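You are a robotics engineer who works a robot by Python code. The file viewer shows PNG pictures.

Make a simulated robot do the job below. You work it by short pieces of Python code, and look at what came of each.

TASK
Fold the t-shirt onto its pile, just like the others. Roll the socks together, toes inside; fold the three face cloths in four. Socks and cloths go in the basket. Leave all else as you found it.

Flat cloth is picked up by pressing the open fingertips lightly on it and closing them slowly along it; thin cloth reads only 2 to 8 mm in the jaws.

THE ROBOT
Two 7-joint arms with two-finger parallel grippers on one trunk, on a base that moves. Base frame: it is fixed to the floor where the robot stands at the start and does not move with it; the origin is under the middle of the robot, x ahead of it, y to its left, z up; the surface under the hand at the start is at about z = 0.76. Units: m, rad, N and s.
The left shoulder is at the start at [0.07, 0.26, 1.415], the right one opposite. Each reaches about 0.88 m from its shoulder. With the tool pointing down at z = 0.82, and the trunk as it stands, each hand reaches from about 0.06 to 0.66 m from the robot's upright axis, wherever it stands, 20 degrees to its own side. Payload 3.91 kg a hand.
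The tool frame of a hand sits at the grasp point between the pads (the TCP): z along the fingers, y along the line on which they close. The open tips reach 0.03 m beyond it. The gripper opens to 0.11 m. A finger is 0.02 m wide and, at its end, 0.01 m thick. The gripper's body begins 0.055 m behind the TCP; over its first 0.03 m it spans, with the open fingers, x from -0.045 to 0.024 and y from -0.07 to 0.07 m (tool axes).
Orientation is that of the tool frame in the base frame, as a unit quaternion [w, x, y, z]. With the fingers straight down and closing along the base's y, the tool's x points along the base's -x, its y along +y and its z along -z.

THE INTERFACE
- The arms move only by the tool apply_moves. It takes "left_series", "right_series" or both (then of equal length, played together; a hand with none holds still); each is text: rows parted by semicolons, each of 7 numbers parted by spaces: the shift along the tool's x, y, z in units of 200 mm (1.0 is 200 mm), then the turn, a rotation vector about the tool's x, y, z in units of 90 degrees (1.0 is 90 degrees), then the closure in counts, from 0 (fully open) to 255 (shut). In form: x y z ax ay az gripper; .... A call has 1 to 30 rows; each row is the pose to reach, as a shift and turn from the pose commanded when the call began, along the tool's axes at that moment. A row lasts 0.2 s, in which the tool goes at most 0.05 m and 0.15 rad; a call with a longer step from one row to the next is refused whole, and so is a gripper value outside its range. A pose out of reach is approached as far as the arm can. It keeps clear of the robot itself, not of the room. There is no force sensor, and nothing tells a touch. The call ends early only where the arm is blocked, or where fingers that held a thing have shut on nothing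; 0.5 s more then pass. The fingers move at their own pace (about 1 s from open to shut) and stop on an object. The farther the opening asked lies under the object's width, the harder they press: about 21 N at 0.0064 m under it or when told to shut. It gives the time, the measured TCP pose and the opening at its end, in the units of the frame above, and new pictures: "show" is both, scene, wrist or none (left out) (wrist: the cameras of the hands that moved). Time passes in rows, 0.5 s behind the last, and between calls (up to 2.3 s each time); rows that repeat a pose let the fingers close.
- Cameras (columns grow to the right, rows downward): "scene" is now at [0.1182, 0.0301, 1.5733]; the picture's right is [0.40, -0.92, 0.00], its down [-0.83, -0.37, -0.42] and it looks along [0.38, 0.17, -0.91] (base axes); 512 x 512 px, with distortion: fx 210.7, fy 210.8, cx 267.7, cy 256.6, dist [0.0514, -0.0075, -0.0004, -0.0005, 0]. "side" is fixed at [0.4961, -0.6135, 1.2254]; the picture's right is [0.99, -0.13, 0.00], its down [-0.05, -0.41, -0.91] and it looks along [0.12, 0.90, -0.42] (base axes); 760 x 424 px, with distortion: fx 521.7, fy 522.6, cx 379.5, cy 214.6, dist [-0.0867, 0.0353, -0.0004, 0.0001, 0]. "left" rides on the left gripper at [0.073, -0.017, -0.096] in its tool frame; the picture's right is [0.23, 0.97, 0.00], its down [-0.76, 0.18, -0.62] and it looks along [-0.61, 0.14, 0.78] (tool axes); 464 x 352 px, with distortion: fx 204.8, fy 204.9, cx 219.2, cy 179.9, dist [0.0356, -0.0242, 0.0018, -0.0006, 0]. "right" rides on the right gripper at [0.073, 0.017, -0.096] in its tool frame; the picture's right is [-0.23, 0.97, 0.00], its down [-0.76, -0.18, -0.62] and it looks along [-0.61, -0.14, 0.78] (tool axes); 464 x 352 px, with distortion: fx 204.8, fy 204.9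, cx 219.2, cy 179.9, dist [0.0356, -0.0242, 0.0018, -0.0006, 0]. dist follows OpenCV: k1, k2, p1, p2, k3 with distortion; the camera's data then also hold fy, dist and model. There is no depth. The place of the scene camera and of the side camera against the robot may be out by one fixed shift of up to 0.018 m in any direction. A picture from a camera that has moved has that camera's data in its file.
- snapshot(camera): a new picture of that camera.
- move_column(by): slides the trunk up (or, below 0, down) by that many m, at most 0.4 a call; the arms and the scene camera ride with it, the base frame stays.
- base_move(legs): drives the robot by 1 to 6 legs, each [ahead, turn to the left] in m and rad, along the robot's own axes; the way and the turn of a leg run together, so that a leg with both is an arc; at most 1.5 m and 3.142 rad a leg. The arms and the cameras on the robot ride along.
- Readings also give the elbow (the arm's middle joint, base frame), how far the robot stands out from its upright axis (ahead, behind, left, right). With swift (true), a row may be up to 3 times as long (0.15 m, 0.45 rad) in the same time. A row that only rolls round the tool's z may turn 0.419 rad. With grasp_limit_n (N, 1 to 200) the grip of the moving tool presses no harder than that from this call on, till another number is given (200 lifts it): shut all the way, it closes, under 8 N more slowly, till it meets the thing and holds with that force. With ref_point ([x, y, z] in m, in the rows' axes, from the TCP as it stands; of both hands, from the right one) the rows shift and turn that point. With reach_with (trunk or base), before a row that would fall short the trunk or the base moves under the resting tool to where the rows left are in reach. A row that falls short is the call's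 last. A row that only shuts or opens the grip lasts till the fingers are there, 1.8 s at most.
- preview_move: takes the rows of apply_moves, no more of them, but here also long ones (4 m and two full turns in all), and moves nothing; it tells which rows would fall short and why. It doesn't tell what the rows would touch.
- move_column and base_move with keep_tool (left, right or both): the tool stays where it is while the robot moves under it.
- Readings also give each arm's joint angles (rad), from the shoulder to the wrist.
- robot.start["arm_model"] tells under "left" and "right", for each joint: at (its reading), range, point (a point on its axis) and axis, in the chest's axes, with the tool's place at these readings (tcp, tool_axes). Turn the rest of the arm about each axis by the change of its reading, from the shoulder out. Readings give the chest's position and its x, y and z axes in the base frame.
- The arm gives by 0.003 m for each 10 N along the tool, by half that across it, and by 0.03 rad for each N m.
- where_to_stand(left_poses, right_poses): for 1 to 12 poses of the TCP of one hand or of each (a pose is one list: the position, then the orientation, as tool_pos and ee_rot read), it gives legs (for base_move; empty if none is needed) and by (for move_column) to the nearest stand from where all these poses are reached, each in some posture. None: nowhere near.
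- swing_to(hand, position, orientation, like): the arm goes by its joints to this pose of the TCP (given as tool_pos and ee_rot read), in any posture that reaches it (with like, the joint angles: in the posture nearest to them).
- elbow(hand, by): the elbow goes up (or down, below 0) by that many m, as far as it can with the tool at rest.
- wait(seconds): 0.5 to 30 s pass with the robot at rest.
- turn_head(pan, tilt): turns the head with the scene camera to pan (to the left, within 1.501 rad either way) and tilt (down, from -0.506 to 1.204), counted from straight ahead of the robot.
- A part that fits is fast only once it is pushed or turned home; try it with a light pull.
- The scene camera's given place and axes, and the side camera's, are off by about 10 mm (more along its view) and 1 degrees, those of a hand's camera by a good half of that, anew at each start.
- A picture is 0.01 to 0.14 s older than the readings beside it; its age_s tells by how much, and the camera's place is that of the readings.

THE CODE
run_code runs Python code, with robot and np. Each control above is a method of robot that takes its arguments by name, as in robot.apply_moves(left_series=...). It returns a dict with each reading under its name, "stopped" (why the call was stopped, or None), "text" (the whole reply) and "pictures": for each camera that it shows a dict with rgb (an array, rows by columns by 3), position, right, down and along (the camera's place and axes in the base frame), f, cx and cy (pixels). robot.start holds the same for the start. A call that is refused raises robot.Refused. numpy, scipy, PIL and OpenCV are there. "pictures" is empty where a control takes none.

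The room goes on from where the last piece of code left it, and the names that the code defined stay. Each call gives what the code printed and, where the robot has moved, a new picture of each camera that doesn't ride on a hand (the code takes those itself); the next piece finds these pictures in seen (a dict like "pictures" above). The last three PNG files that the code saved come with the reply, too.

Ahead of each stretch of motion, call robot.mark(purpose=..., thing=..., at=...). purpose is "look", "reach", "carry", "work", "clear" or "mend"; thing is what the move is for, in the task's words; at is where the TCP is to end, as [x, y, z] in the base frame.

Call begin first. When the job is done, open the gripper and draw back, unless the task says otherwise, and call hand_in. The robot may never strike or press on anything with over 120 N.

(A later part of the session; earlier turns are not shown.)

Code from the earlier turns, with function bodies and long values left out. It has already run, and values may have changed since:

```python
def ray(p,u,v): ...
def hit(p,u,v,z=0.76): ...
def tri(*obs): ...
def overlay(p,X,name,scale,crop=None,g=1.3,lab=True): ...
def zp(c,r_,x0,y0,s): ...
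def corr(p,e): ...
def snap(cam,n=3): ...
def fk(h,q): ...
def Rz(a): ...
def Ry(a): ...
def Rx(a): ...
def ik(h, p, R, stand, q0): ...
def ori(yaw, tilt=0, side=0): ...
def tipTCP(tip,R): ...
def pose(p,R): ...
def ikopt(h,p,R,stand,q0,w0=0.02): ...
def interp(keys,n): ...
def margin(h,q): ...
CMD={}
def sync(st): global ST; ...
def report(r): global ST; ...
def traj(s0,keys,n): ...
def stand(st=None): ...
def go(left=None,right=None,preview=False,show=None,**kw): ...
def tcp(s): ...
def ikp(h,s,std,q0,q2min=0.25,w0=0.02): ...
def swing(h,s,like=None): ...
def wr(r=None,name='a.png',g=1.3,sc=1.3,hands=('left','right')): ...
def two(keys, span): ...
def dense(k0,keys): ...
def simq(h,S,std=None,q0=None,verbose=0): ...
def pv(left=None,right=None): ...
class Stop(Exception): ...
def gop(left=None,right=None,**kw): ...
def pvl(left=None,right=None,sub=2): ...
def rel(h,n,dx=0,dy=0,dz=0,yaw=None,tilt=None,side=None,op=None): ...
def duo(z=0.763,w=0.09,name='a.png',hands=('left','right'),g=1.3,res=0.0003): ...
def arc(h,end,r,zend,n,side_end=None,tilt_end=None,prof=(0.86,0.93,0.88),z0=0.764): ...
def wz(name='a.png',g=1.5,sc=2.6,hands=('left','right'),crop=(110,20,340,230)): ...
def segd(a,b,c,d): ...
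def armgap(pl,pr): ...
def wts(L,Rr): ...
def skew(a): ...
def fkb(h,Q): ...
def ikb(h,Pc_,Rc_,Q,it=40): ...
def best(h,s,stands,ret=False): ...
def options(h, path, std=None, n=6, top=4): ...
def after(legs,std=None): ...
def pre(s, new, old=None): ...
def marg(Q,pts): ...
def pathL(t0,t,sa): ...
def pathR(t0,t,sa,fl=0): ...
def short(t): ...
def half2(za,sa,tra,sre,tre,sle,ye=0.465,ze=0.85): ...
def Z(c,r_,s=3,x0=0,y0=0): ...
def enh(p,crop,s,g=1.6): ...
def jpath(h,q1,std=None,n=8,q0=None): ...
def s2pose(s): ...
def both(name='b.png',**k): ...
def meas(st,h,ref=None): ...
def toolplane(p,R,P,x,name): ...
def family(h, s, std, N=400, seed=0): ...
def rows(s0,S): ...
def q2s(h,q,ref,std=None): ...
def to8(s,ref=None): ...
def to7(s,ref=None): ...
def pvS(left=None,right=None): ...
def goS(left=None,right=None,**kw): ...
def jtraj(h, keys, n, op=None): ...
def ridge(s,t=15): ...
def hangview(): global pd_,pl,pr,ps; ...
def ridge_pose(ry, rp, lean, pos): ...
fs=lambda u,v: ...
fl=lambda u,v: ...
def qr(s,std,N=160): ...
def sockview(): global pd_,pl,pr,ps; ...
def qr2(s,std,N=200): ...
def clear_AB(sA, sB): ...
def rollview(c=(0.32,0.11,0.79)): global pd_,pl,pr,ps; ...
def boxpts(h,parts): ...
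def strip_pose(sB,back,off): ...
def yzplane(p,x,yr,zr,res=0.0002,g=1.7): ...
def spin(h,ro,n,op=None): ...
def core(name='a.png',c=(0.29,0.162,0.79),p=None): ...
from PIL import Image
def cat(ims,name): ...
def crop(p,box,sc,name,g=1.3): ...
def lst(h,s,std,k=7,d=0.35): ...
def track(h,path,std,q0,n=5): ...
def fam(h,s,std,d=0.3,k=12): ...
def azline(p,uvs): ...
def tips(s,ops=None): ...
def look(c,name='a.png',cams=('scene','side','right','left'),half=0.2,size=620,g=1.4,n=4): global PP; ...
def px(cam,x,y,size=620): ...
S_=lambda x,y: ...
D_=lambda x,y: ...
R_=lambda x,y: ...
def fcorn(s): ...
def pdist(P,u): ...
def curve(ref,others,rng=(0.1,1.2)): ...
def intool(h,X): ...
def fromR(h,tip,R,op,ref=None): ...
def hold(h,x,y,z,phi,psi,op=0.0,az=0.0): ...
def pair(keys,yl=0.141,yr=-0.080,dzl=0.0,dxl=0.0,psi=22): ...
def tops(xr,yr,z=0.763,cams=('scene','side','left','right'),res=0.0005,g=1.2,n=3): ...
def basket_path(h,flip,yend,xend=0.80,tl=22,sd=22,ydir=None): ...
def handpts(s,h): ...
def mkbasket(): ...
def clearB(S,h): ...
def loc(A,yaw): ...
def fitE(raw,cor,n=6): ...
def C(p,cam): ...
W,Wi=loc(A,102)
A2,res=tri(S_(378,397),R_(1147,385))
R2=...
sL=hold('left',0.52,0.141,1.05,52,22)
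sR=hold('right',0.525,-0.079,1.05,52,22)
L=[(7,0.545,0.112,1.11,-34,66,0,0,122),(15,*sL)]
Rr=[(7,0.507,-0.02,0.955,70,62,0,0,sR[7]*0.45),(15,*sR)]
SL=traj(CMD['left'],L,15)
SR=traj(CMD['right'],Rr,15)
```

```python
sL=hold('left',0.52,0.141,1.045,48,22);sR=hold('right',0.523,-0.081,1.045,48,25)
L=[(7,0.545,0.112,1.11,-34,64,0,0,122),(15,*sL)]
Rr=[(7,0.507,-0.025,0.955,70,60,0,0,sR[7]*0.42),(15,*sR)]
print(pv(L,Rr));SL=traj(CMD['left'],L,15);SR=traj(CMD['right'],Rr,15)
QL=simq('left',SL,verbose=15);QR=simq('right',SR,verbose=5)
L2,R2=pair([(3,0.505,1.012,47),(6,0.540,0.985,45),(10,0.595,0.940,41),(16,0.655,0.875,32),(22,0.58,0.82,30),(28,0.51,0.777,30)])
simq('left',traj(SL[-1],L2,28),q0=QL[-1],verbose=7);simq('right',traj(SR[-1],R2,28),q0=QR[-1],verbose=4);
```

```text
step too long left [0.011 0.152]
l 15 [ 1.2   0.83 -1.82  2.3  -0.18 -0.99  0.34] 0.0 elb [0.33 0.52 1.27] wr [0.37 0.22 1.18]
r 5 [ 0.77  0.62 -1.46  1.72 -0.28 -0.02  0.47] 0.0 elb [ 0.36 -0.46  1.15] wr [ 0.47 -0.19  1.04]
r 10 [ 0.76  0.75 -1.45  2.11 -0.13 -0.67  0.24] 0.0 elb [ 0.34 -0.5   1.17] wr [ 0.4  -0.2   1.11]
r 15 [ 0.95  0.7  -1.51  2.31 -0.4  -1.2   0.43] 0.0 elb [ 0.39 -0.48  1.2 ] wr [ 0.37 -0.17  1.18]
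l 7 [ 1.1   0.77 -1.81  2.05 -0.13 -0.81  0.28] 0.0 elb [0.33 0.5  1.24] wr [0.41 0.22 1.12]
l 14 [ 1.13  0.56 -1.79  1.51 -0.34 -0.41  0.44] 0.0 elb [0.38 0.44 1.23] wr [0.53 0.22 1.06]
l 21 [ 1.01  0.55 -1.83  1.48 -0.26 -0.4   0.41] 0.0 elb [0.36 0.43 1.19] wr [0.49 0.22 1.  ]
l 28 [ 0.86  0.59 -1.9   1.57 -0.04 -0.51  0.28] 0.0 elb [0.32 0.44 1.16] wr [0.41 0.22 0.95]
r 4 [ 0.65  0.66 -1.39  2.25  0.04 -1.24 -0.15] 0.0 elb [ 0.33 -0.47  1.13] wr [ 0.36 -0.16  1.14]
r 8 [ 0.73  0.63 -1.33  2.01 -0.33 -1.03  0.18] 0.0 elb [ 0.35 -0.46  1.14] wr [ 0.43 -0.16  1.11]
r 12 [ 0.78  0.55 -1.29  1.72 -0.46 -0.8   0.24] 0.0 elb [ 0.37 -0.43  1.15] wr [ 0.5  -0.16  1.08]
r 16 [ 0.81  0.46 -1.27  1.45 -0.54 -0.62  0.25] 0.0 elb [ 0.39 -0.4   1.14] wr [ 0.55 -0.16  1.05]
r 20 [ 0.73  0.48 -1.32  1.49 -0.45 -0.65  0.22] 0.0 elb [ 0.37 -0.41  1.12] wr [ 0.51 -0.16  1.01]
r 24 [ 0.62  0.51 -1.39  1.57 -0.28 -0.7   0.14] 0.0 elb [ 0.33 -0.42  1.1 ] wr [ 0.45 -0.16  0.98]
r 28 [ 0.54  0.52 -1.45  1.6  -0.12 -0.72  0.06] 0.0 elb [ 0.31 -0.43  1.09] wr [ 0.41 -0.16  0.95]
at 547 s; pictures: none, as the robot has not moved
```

```python
L=[(8,0.545,0.112,1.11,-34,64,0,0,120),(17,*sL)]
Rr=[(8,0.507,-0.025,0.955,70,60,0,0,sR[7]*0.42),(17,*sR)]
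robot.mark(purpose='work',thing='pink face cloth',at=tcp(sR))
r=gop(L,Rr);robot.wait(seconds=1.5)
look([0.54,0.03,0.92],half=0.2,size=760,n=1)
```

```text
t 551.6 stopped: None base [0.0355, -0.0187, 0.061] chest z 1.3797
  left tip [  0.5195   0.1415   1.0444 -28.5161  51.4685   0.       0.0029  71.4818] err mm [-0.5  0.5 -0.6] q [ 1.21  0.83 -1.83  2.3  -0.18 -0.99  0.35] elb [0.329, 0.517, 1.274]
  right tip [  0.5228  -0.0806   1.0453  31.9315  52.6201   0.       0.0029 -69.2918] err mm [-0.2  0.4  0.3] q [ 0.98  0.69 -1.54  2.31 -0.4  -1.21  0.45] elb [0.392, -0.478, 1.207]
scene box (202, 243, 318, 359) scale 6.552
side box (201, 67, 493, 359) scale 2.603
right box (142, -29, 444, 273) scale 2.517
left box (2, -20, 300, 278) scale 2.55
at 554 s; pictures: scene, side, a.png, b.png
```

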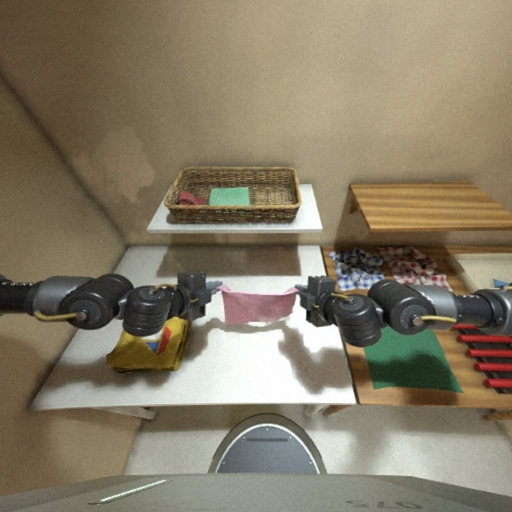

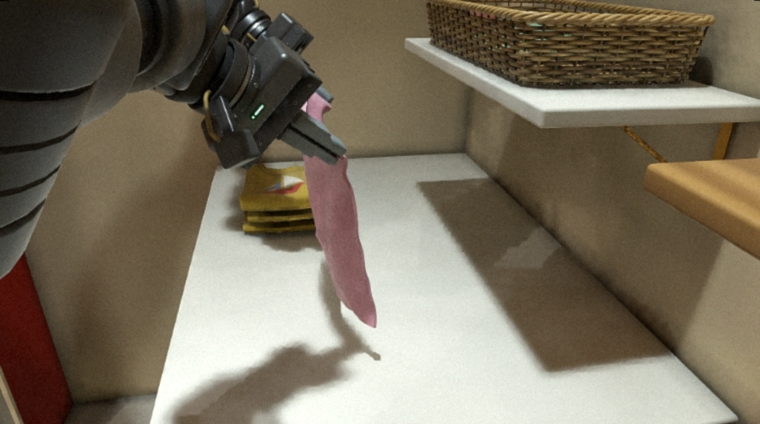

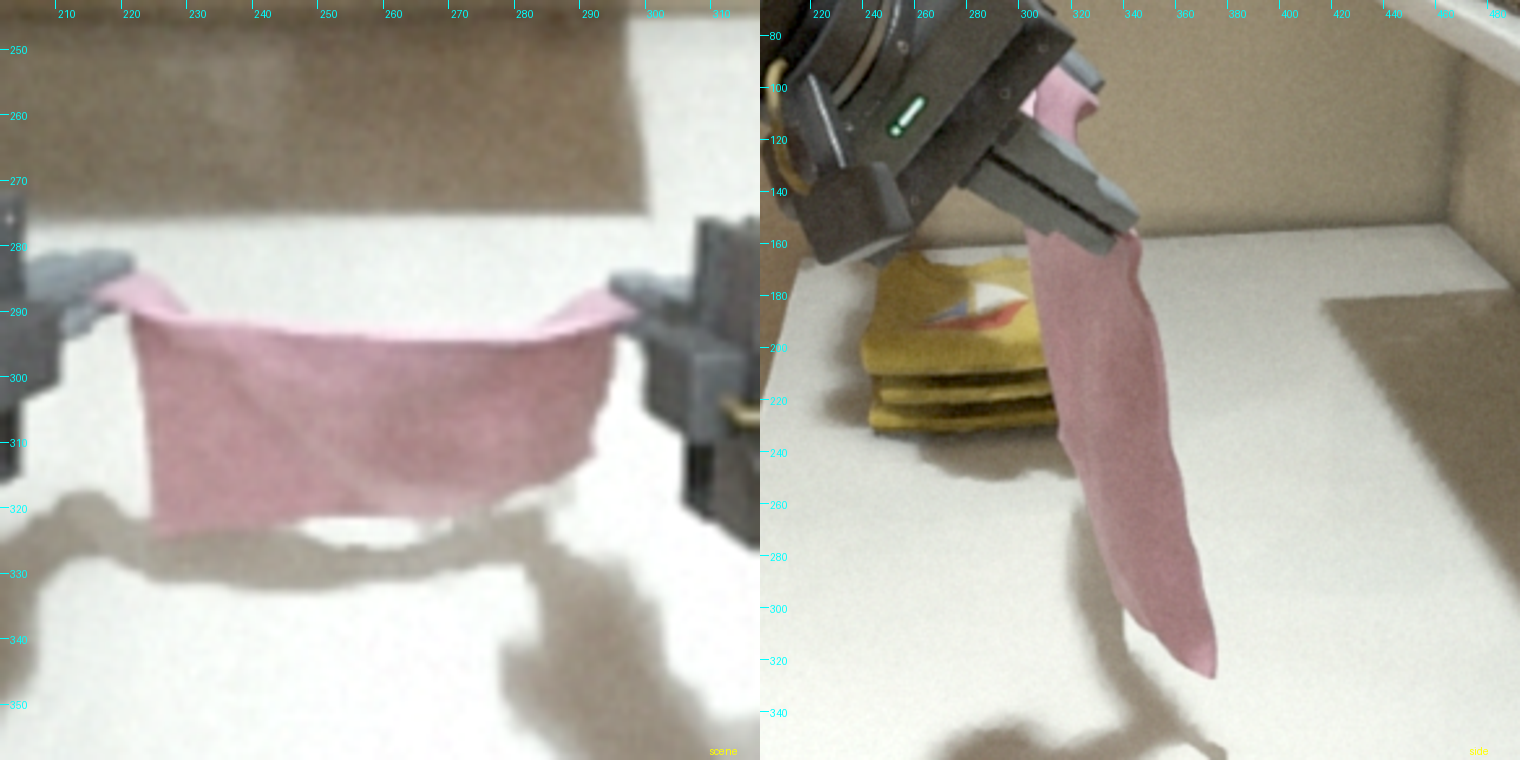

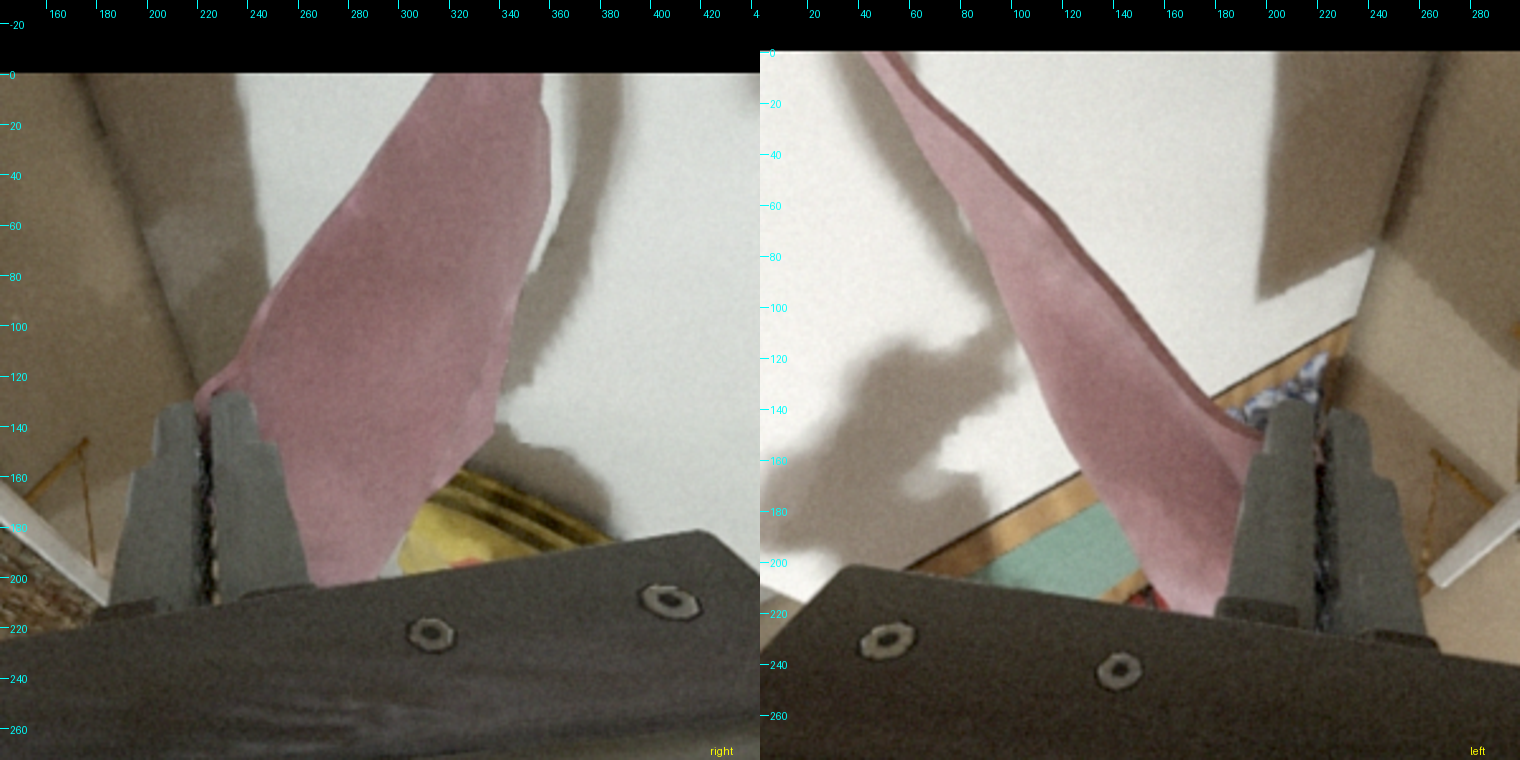

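```python
Lc=lambda x,y:px('left',x,y,760)
BR,res=tri(S_(596,455),D_(1215,679));print('bottom right',BR,res)
BL,res=tri(S_(155,538),D_(1059,438),R_(495,432));print('bottom left',BL,res)
print(np.linalg.norm(BR-BL))
for h,c in(('left',[-0.003,0,-0.017]),('right',[0.002,0,-0.02])):
    p,R=s2pose(CMD[h]);X=p+R@(np.array(c)+[0,0,0.03]);print(h,'corner',X,np.linalg.norm(X-(BL if h=='left' else BR)))
print([hit(*S_(x,y),1.04) for x,y in((120,292),(180,322),(300,330),(450,335),(540,333),(610,315))])
```

```text
bottom right [ 0.5633 -0.0861  0.8141] [array([-0.1, -0.4]), array([-1. ,  0.7])]
bottom left [0.4961 0.158  0.8223] [array([ 0.2, -0.1]), array([1.3, 1. ]), array([0.5, 1.7])]
0.25330741905063214
left corner [0.5075 0.1446 1.0563] 0.23461283173647754
right corner [ 0.5102 -0.0913  1.0566] 0.24829315278259753
[array([0.5159, 0.1444, 1.04  ]), array([0.5019, 0.1151, 1.04  ]), array([0.5004, 0.0622, 1.04  ]), array([ 0.5013, -0.0032,  1.04  ]), array([ 0.5044, -0.0422,  1.04  ]), array([ 0.5151, -0.0728,  1.04  ])]
at 554 s; pictures: none, as the robot has not moved
```

```python
ims=[]
for i in range(4):
    robot.wait(seconds=0.6);ims.append(overlay(snap('side',1),None,None,2,(270,80,430,370)))
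Image.fromarray(np.hstack(ims)).save('a.png')
```

```text
at 556 s; pictures: scene, side, a.png
```

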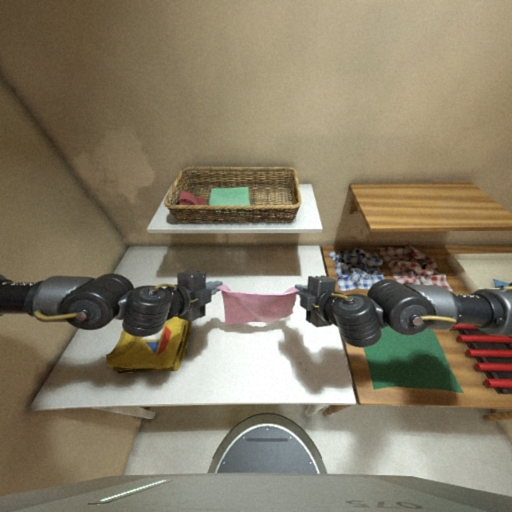

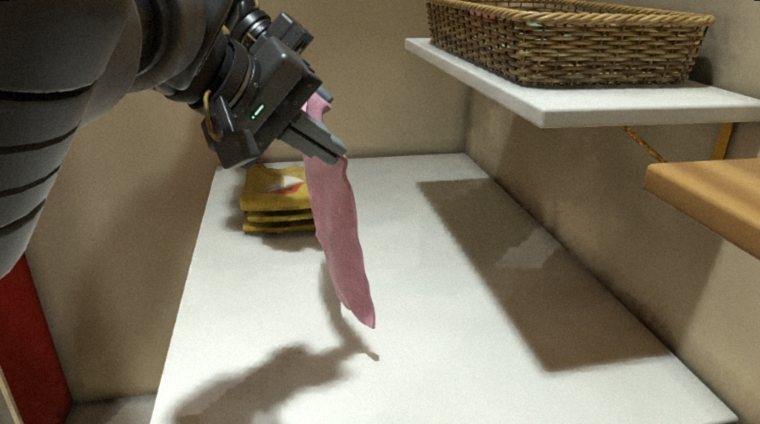

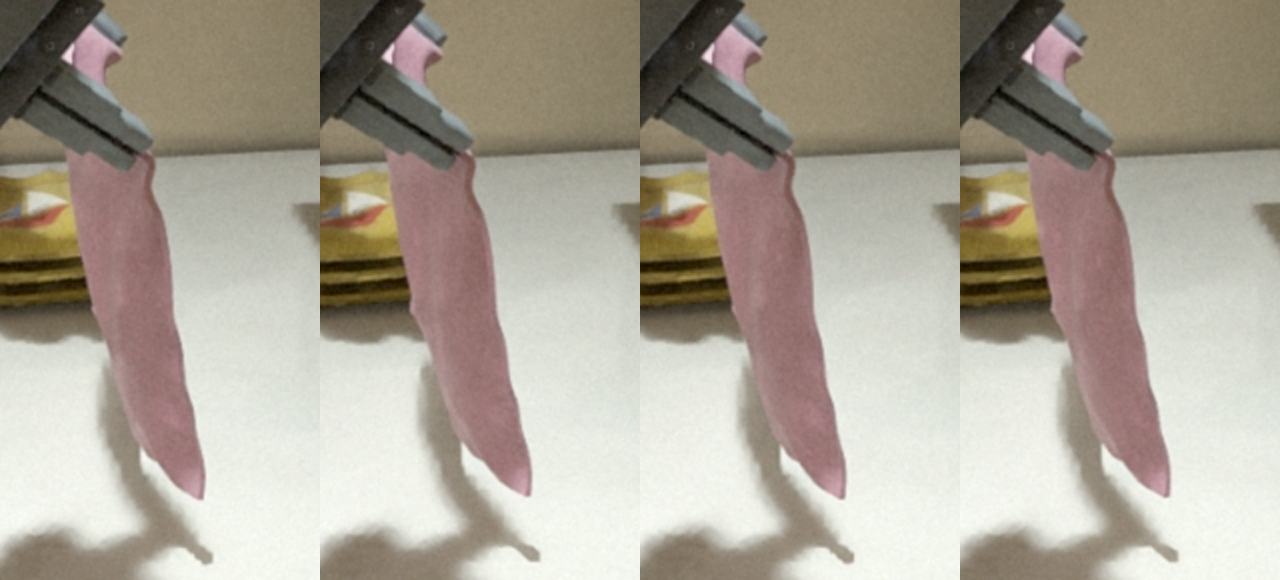

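```python
def pair2(keys,yl=0.141,yr=-0.081,dzl=0.0,dxl=0.0,psiL=22,psiR=24):
    L=[];Rr=[]
    for k in keys:
        n,x,z,phi=k[:4];op=k[4] if len(k)>4 else 0.0
        L.append((n,*hold('left',x+dxl,yl,z+dzl,phi,psiL,op)));Rr.append((n,*hold('right',x,yr,z,phi,psiR,op)))
    return L,Rr
L,Rr=pair2([(3,0.497,1.013,45),(5,0.495,0.997,44),(8,0.540,0.988,43),(11,0.588,0.968,41)],dzl=-0.004,dxl=0.003)
print(pv(L,Rr));simq('right',traj(CMD['right'],Rr,11),verbose=2)
robot.mark(purpose='work',thing='pink face cloth',at=tcp(hold('right',0.66,-0.081,0.875,32,24)))
r=gop(L,Rr)
look([0.56,0.03,0.84],half=0.18,size=760,n=1,cams=('scene','side'))
```

```text
every row is in reach
r 2 [ 0.87  0.69 -1.52  2.32 -0.28 -1.23  0.3 ] 0.0 elb [ 0.37 -0.48  1.18] wr [ 0.36 -0.17  1.16]
r 4 [ 0.75  0.69 -1.48  2.29 -0.12 -1.22  0.1 ] 0.0 elb [ 0.35 -0.48  1.15] wr [ 0.35 -0.17  1.15]
r 6 [ 0.77  0.69 -1.48  2.25 -0.17 -1.18  0.16] 0.0 elb [ 0.35 -0.48  1.16] wr [ 0.36 -0.17  1.14]
r 8 [ 0.86  0.67 -1.47  2.14 -0.36 -1.07  0.35] 0.0 elb [ 0.37 -0.47  1.18] wr [ 0.4  -0.17  1.13]
r 10 [ 0.89  0.65 -1.45  2.   -0.42 -0.94  0.38] 0.0 elb [ 0.38 -0.46  1.18] wr [ 0.44 -0.17  1.12]
r 11 [ 0.9   0.64 -1.45  1.96 -0.43 -0.9   0.39] 0.0 elb [ 0.39 -0.46  1.18] wr [ 0.46 -0.17  1.12]
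t 558.5 stopped: None base [0.0355, -0.0188, 0.061] chest z 1.3798
  left tip [  0.5907   0.1408   0.9634 -31.764   45.2615   0.       0.0029  66.845 ] err mm [-0.3 -0.2 -0.6] q [ 1.18  0.7  -1.82  1.9  -0.27 -0.68  0.43] elb [0.356, 0.481, 1.255]
  right tip [  0.5883  -0.0808   0.9678  33.9138  46.4546   0.       0.0029 -65.0864] err mm [ 0.3  0.2 -0.2] q [ 0.9   0.64 -1.44  1.96 -0.42 -0.91  0.38] elb [0.386, -0.461, 1.182]
scene box (214, 260, 308, 354) scale 8.085
side box (237, 138, 487, 388) scale 3.04
at 559 s; pictures: scene, side, a.png
```

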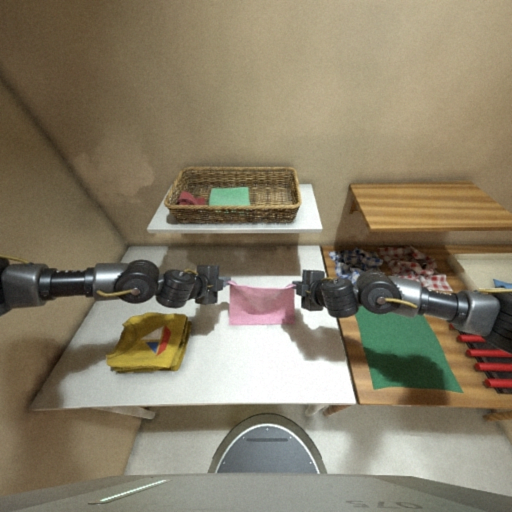

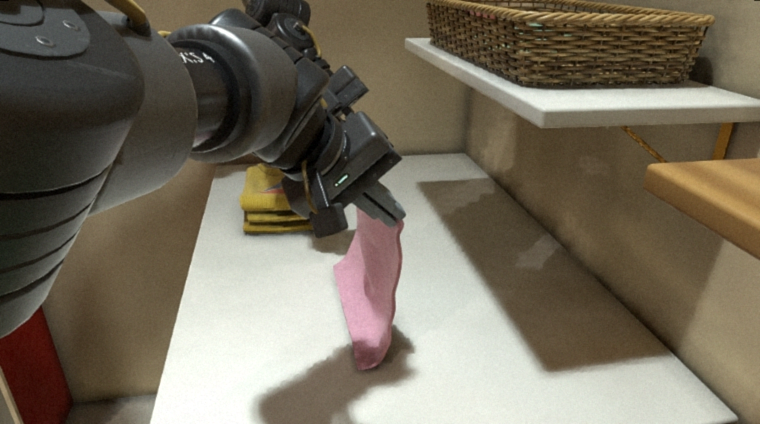

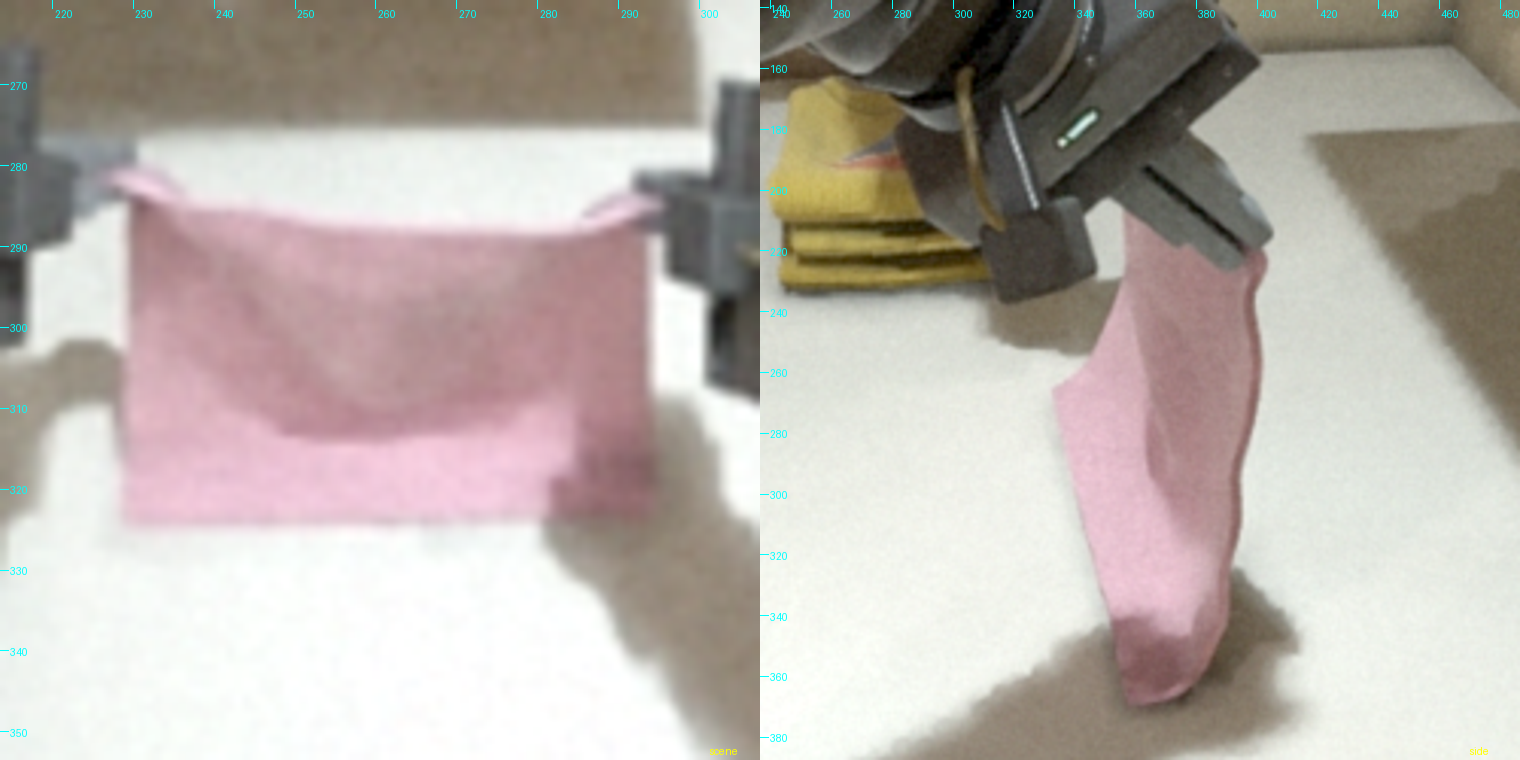

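```python
print('NL',hit(*S_(123,528),0.763),hit(*D_(1052,390),0.763));print('NR',hit(*S_(652,518),0.763),hit(*D_(1126,704),0.763))
print(tri(S_(123,528),D_(1052,390)),tri(S_(652,518),D_(1126,704)))
```

```text
NL [0.5204 0.1591 0.763 ] [0.5202 0.158  0.763 ]
NR [ 0.5387 -0.0963  0.763 ] [ 0.5391 -0.1015  0.763 ]
(array([0.5204, 0.1591, 0.7625]), [array([-0. ,  0.1]), array([ 0.1, -0.1])]) (array([ 0.5399, -0.0968,  0.7591]), [array([0. , 0.1]), array([ 0.3, -0.2])])
at 559 s; pictures: none, as the robot has not moved
```

```python
def pair3(keys,C0,az,wl=0.117,wr=-0.110,psiL=22,psiR=24,dul=0.0,dzl=0.0):
    u=np.array([np.cos(np.radians(az)),np.sin(np.radians(az))]);v=np.array([-u[1],u[0]]);L=[];Rr=[]
    for k in keys:
        n,d,z,phi=k[:4];op=k[4] if len(k)>4 else 0.0
        a=np.array(C0)+u*(d+dul)+v*wl;b=np.array(C0)+u*d+v*wr
        L.append((n,*hold('left',a[0],a[1],z+dzl,phi,psiL,op,az)));Rr.append((n,*hold('right',b[0],b[1],z,phi,psiR,op,az)))
    return L,Rr
C0=(0.5297,0.0305);AZ=4.2
L,Rr=pair3([(4,0.105,0.925,37),(8,0.140,0.872,32),(11,0.142,0.845,30)],C0,AZ)
print(pv(L,Rr));SR=traj(CMD['right'],Rr,11);SL=traj(CMD['left'],L,11);simq('right',SR,verbose=4);print(clearB(SR,'right').min(),clearB(SL,'left').min())
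r=gop(L,Rr)
tops((0.46,0.74),(-0.16,0.22),cams=('scene','side','left','right'))
```

```text
every row is in reach
r 4 [ 0.94  0.55 -1.44  1.64 -0.46 -0.61  0.32] 0.0 elb [ 0.41 -0.43  1.18] wr [ 0.53 -0.17  1.09]
r 8 [ 0.94  0.43 -1.45  1.31 -0.48 -0.41  0.28] 0.0 elb [ 0.42 -0.39  1.17] wr [ 0.58 -0.17  1.04]
r 11 [ 0.92  0.39 -1.46  1.2  -0.47 -0.34  0.25] 0.0 elb [ 0.42 -0.37  1.16] wr [ 0.59 -0.17  1.02]
0.05895016198477351 0.06177304525490195
t 562.1 stopped: None base [0.0355, -0.0187, 0.061] chest z 1.379
  left tip [  0.6627   0.1576   0.8449 -34.5366  36.3741   0.       0.0029  57.0845] err mm [-0.1  0.  -0.1] q [ 1.1   0.47 -1.84  1.28 -0.33 -0.29  0.51] elb [0.388, 0.407, 1.212]
  right tip [  0.6787  -0.0685   0.8447  45.9752  37.4529   0.       0.0027 -54.9095] err mm [-0.7  0.3 -0.3] q [ 0.93  0.39 -1.47  1.2  -0.48 -0.34  0.26] elb [0.418, -0.374, 1.164]
at 562 s; pictures: scene, side, a.png, b.png
```

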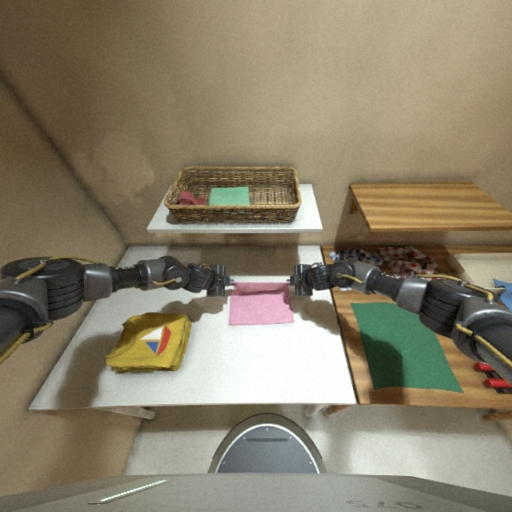

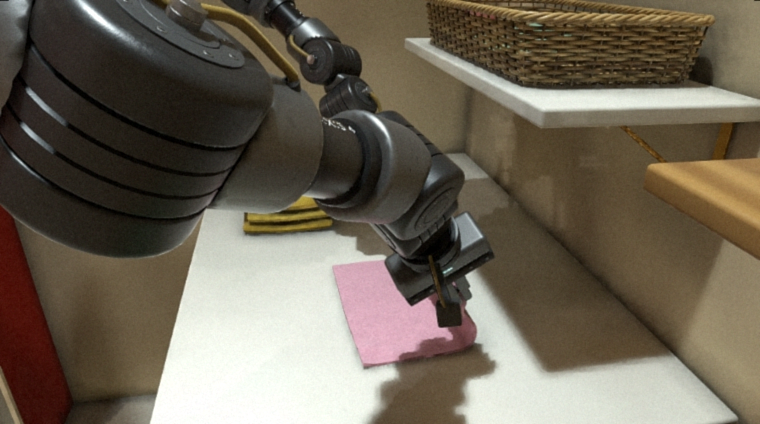

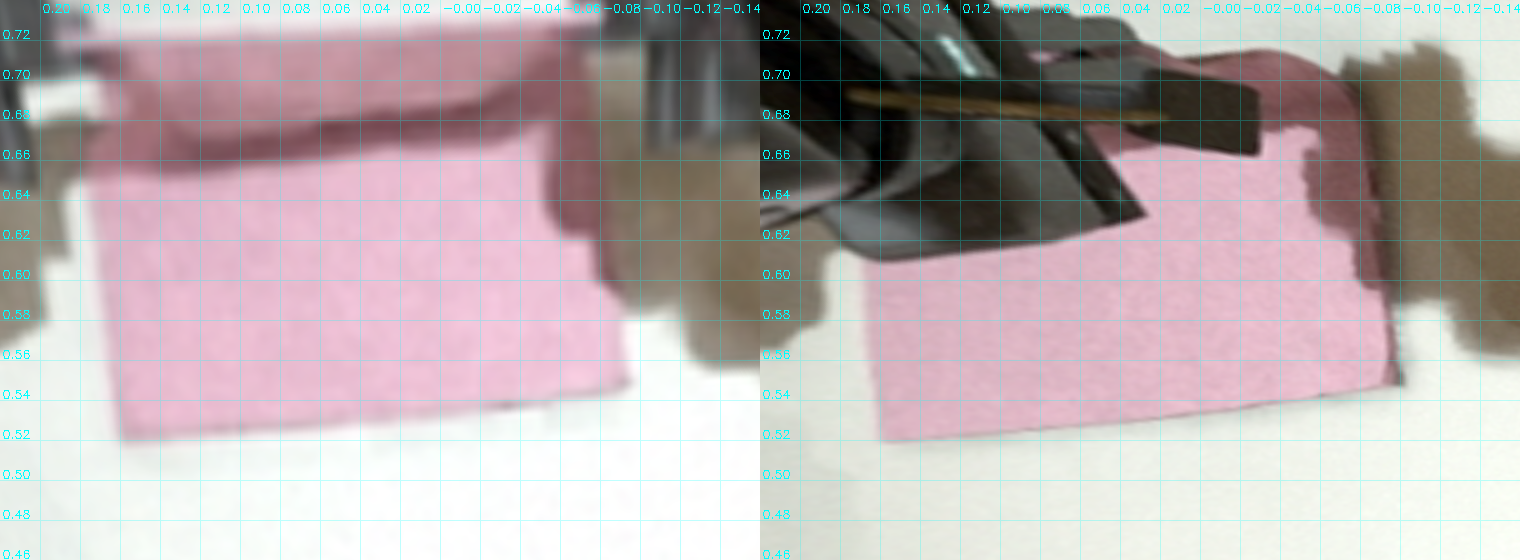

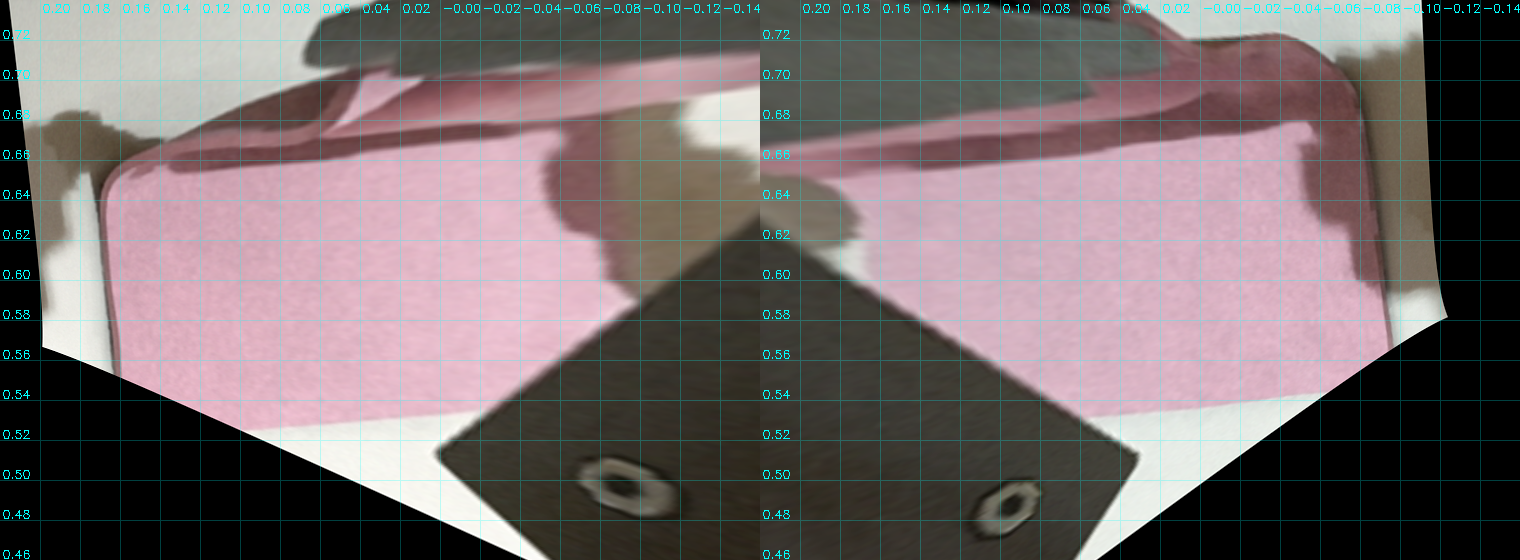

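```python
C0=(0.5335,0.0315);AZ=6.2
L,Rr=pair3([(3,0.122,0.822,30),(7,0.080,0.795,30),(11,0.045,0.779,30)],C0,AZ)
print(pv(L,Rr));SR=traj(CMD['right'],Rr,11);SL=traj(CMD['left'],L,11);print(min(handpts(s,'left')[:,2].min() for s in SL),min(handpts(s,'right')[:,2].min() for s in SR))
robot.mark(purpose='work',thing='pink face cloth',at=tcp(Rr[-1][1:]))
r=gop(L,Rr)
tops((0.46,0.74),(-0.16,0.22),z=0.766,cams=('scene','side','left','right'))
```

```text
every row is in reach
0.7681069740841201 0.7677730688133562
t 565.0 stopped: None base [0.0355, -0.0187, 0.061] chest z 1.38
  left tip [  0.5648   0.1529   0.7785 -32.7898  36.3564   0.       0.0029  57.2102] err mm [-0.9  0.2 -0.5] q [ 0.92  0.53 -1.9   1.44 -0.1  -0.48  0.42] elb [0.343, 0.425, 1.165]
  right tip [  0.5893  -0.0726   0.7793  47.5331  37.6656   0.       0.0027 -54.9959] err mm [-0.8  0.4  0.3] q [ 0.75  0.45 -1.53  1.33 -0.27 -0.42  0.15] elb [0.37, -0.398, 1.121]
at 565 s; pictures: scene, side, a.png, b.png
```

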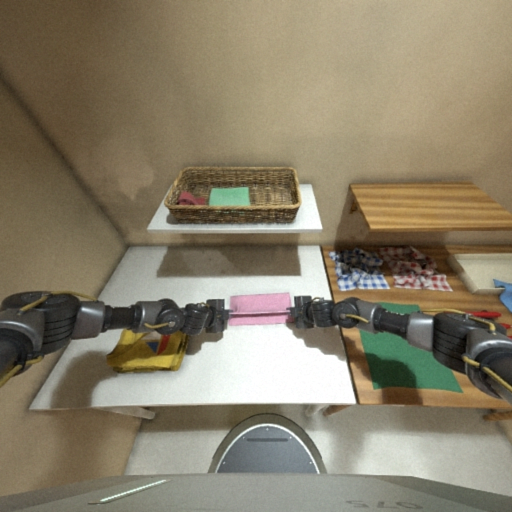

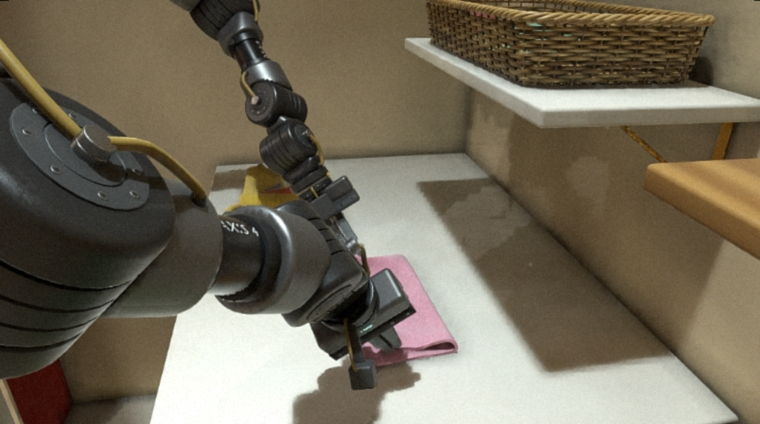

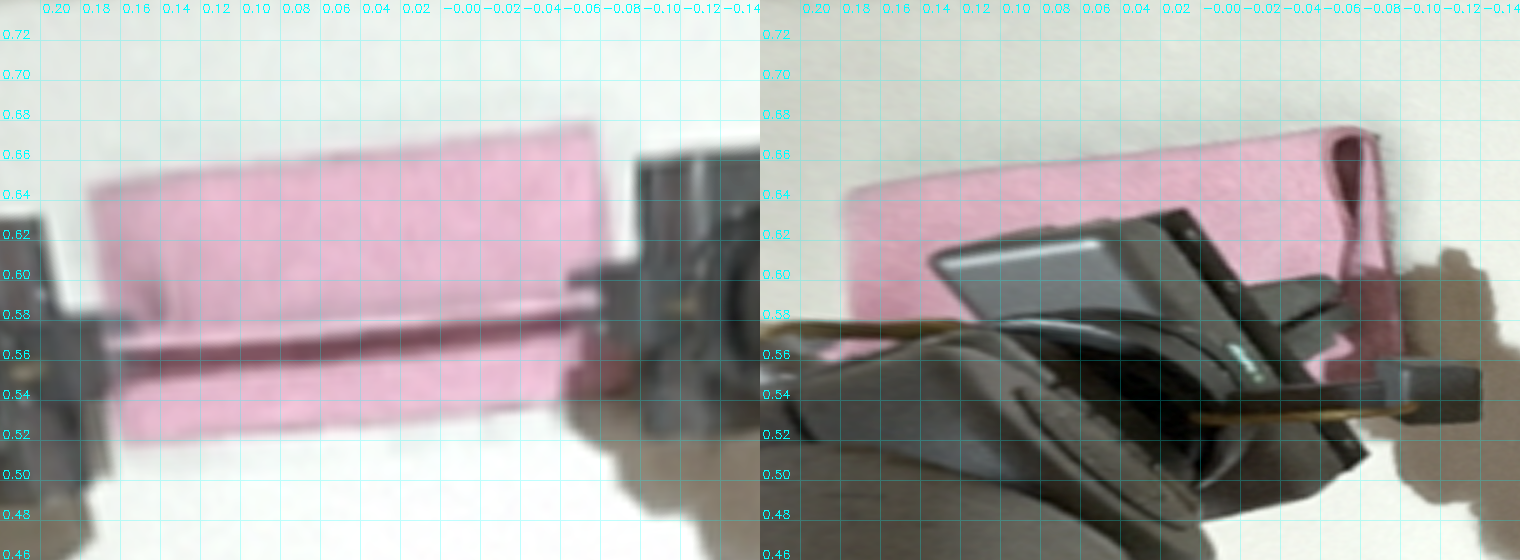

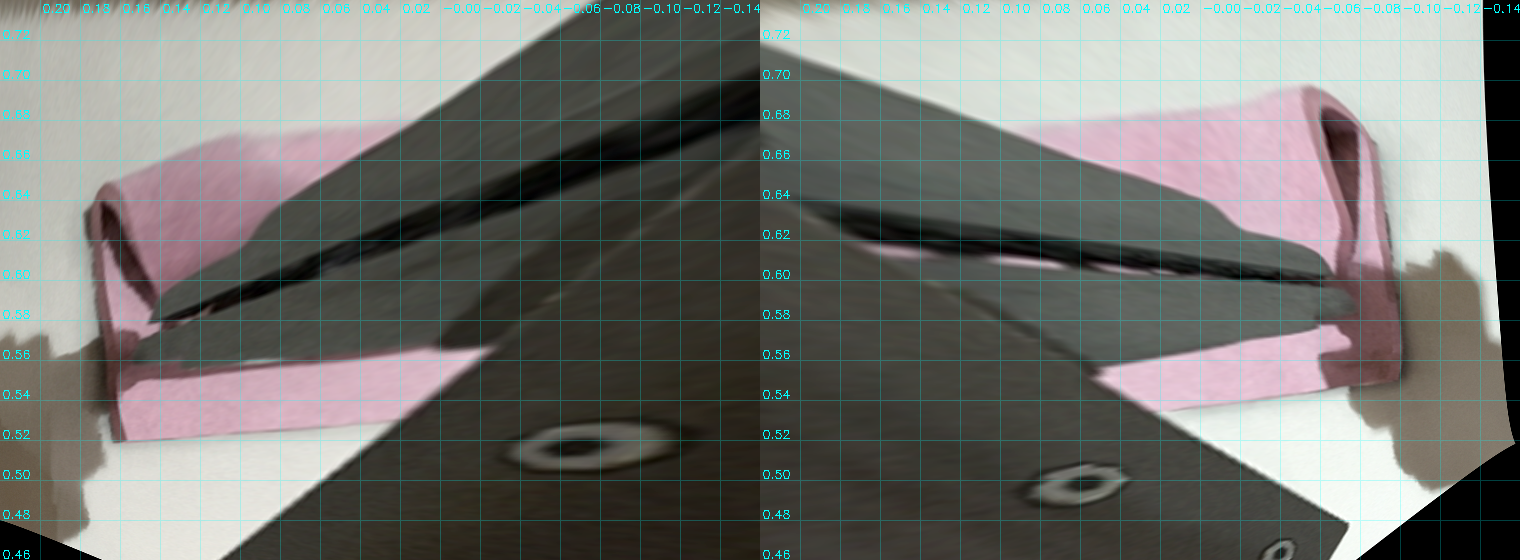

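```python
look([0.595,0.035,0.775],half=0.14,size=760,n=4)
```

```text
scene box (227, 273, 295, 341) scale 11.176
side box (292, 204, 478, 390) scale 4.086
right box (113, 74, 349, 310) scale 3.22
left box (97, 89, 325, 317) scale 3.333
at 565 s; pictures: a.png, b.png
```

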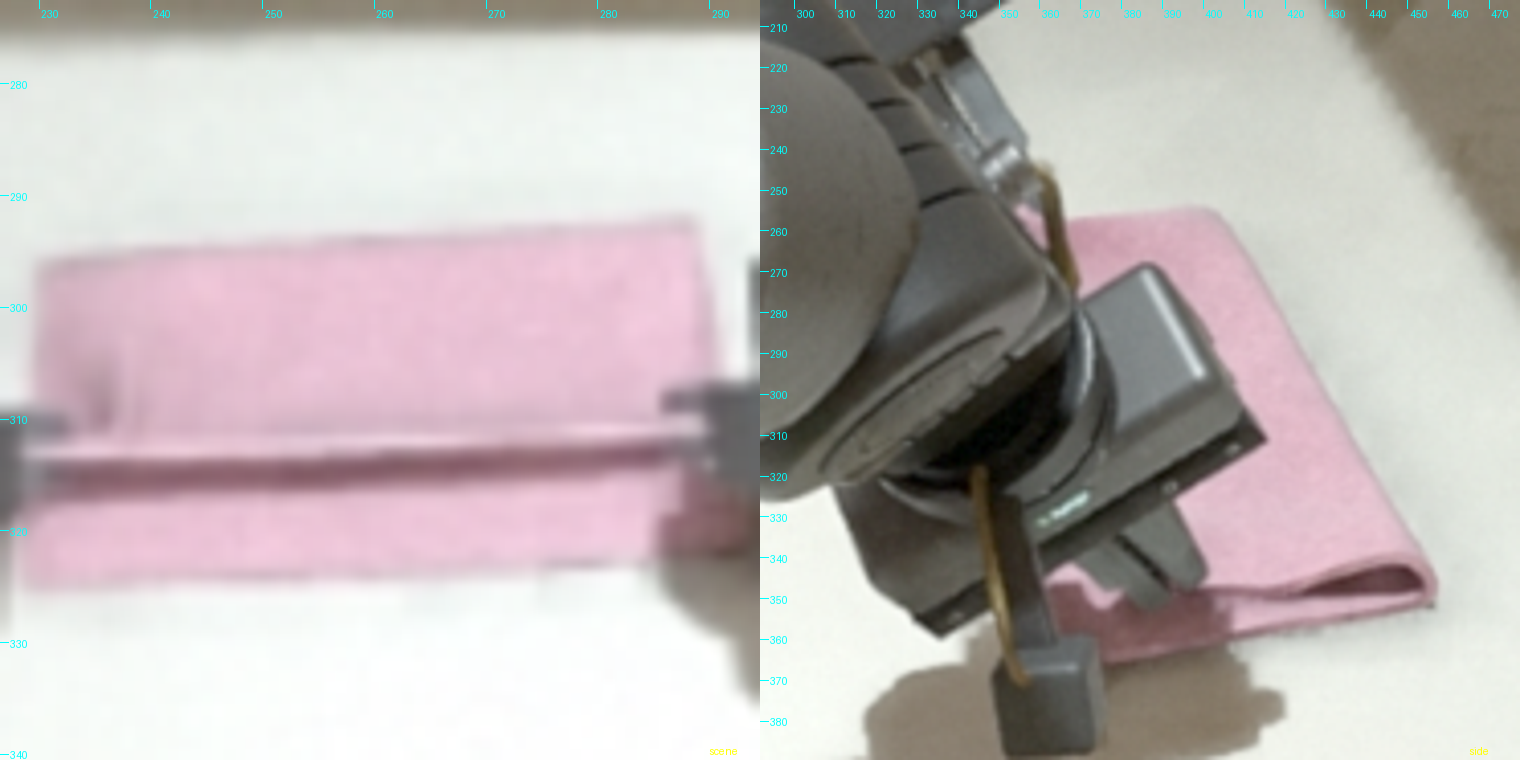

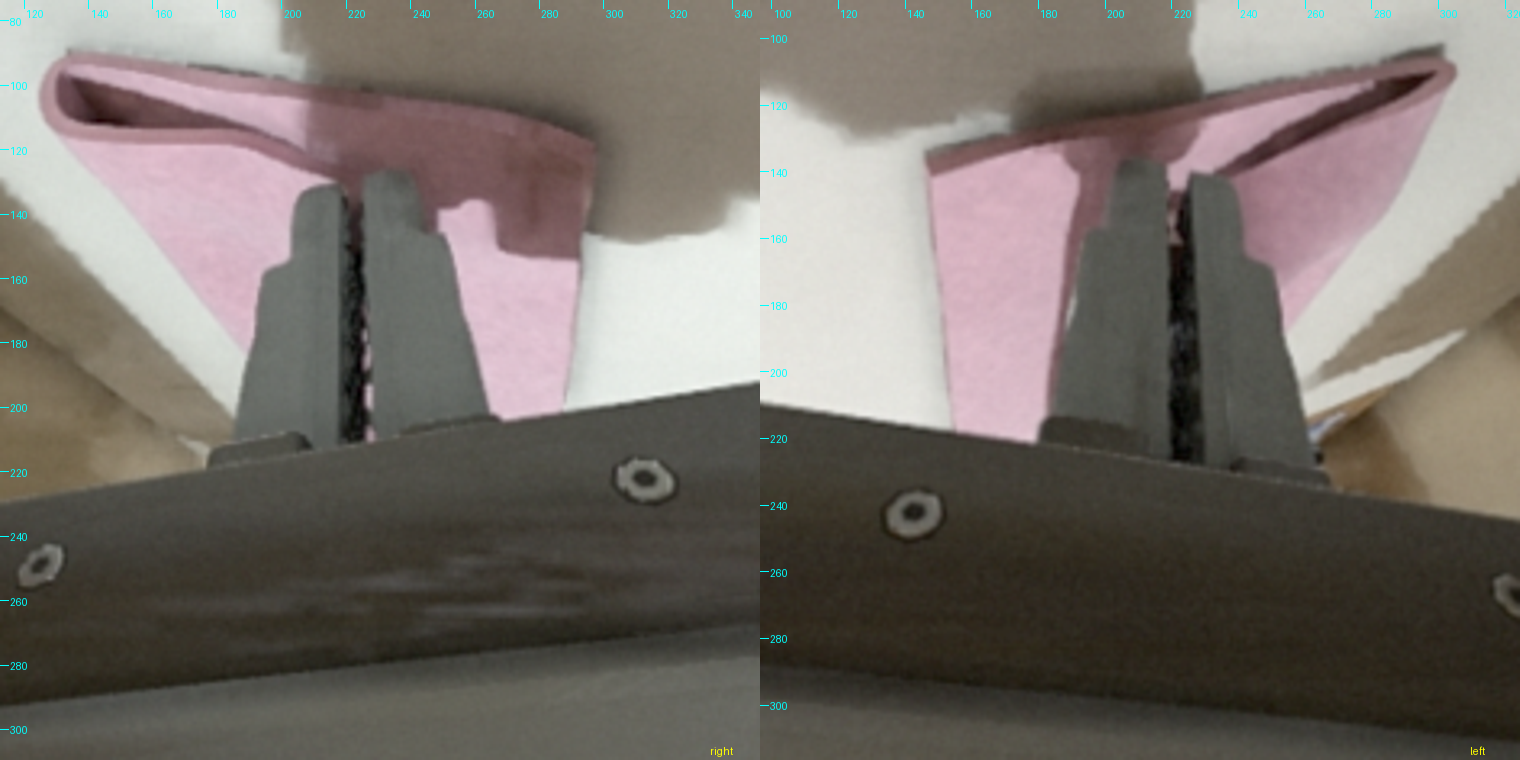

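```python
u_=np.array([np.cos(np.radians(AZ)),np.sin(np.radians(AZ)),0]);v_=np.array([-u_[1],u_[0],0])
cf=lambda X:np.round([(np.array(X)-np.r_[C0,0])@u_,(np.array(X)-np.r_[C0,0])@v_,X[2]],4)
print('right apex',cf(tri(R_(50,95),D_(1431,585))[0]))
sd=[D_(1431,585),D_(1420,565),D_(1400,558),D_(1360,568),D_(1320,584),D_(1290,592),D_(1240,592),D_(1205,590)]
Xs=curve([R_(50,95),R_(60,125),R_(100,135),R_(170,136),R_(235,138),R_(290,158),R_(335,174)],[sd]);print([cf(x) for x in Xs])
print('NR',cf(hit(*R_(595,152),0.7625)),'NL',cf(hit(*Lc(927,165),0.762)))
for z in(0.764,0.767): print('left apex',cf(hit(*Lc(1447,72),z)))
print('left bottom',[cf(hit(*Lc(x,y),0.762)) for x,y in((1100,135),(1300,90),(1420,64))])
for z in (0.785,0.79,0.795): print(z,[cf(hit(*S_(x,y),z)) for x,y in((60,452),(200,450),(400,441),(600,431),(690,427))])
for h,c in(('left',[-0.003,0,-0.017]),('right',[0.002,0,-0.02])):
    p,R=s2pose(CMD[h]);print(h,cf(p+R@(np.array(c)+[0,0,0.03])))
```

```text
right apex [ 0.1252 -0.1289  0.7734]
   [ 0.6699 -0.0831  0.776 ] res mm 0.0
   [ 0.6355 -0.1079  0.7983] res mm 0.0
   [ 0.6115 -0.1241  0.8079] res mm 0.0
   [ 0.6154 -0.1076  0.7939] res mm 0.0
   [ 0.6201 -0.0851  0.7747] res mm 0.0
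   [ 0.6081 -0.0823  0.7738] res mm 0.0
   [ 0.5999 -0.0764  0.7705] res mm 0.0
[array([ 0.1232, -0.1287,  0.776 ]), array([ 0.0864, -0.1496,  0.7983]), array([ 0.0607, -0.1631,  0.8079]), array([ 0.0664, -0.1472,  0.7939]), array([ 0.0735, -0.1252,  0.7747]), array([ 0.0618, -0.1211,  0.7738]), array([ 0.0544, -0.1145,  0.7705])]
NR [ 0.0029 -0.1254  0.7625] NL [0.0002 0.1245 0.762 ]
left apex [0.1274 0.1227 0.764 ]
left apex [0.1223 0.1265 0.767 ]
left bottom [array([0.0342, 0.1232, 0.762 ]), array([0.0828, 0.1246, 0.762 ]), array([0.1181, 0.1252, 0.762 ])]
0.785 [array([0.0389, 0.1153, 0.785 ]), array([0.0367, 0.0659, 0.785 ]), array([ 0.036, -0.005,  0.785]), array([ 0.0359, -0.0762,  0.785 ]), array([ 0.0357, -0.1084,  0.785 ])]
0.79 [array([0.0364, 0.1145, 0.79  ]), array([0.0342, 0.0654, 0.79  ]), array([ 0.0335, -0.005 ,  0.79  ]), array([ 0.0334, -0.0758,  0.79  ]), array([ 0.0332, -0.1078,  0.79  ])]
0.795 [array([0.0339, 0.1137, 0.795 ]), array([0.0317, 0.0649, 0.795 ]), array([ 0.0311, -0.005 ,  0.795 ]), array([ 0.031 , -0.0754,  0.795 ]), array([ 0.0308, -0.1072,  0.795 ])]
left [0.0366 0.1206 0.7936]
right [ 0.0363 -0.12    0.7941]
at 565 s; pictures: none, as the robot has not moved
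```

```python
def hitv(ob,v):
    p,a,b=ob;d=ray(p,a,b);o=np.array(p['position']);t=(v-(o-np.r_[C0,0])@v_)/(d@v_);return o+t*d
P=[(595,152,-0.127),(530,126,-0.127),(450,108,-0.127),(300,90,-0.127),(150,68,-0.127),(80,62,-0.127),(56,72,-0.127),(48,97,-0.127),(58,124,-0.127),(100,135,-0.126),(170,136,-0.125),(235,138,-0.124),(290,158,-0.120),(335,174,-0.116)]
Xs=np.array([hitv(R_(x,y),v) for x,y,v in P]);print(np.array([cf(x) for x in Xs]));dl=np.linalg.norm(np.diff(Xs,axis=0),axis=1);print(dl[:7].sum(),dl[7:].sum())
overlay(PP['side'],Xs,'a.png',8,crop=(350,320,470,380));
```

```text
[[ 0.0027 -0.127   0.7639]
 [ 0.0152 -0.127   0.7605]
 [ 0.0312 -0.127   0.7592]
 [ 0.064  -0.127   0.7608]
 [ 0.1038 -0.127   0.7616]
 [ 0.1243 -0.127   0.7634]
 [ 0.1289 -0.127   0.7677]
 [ 0.1257 -0.127   0.7754]
 [ 0.1173 -0.127   0.7822]
 [ 0.1056 -0.126   0.7819]
 [ 0.0892 -0.125   0.7775]
 [ 0.0746 -0.124   0.7738]
 [ 0.0627 -0.12    0.7729]
 [ 0.0535 -0.116   0.7716]]
0.13689571618664828 0.07742336144184536
at 565 s; pictures: a.png
```

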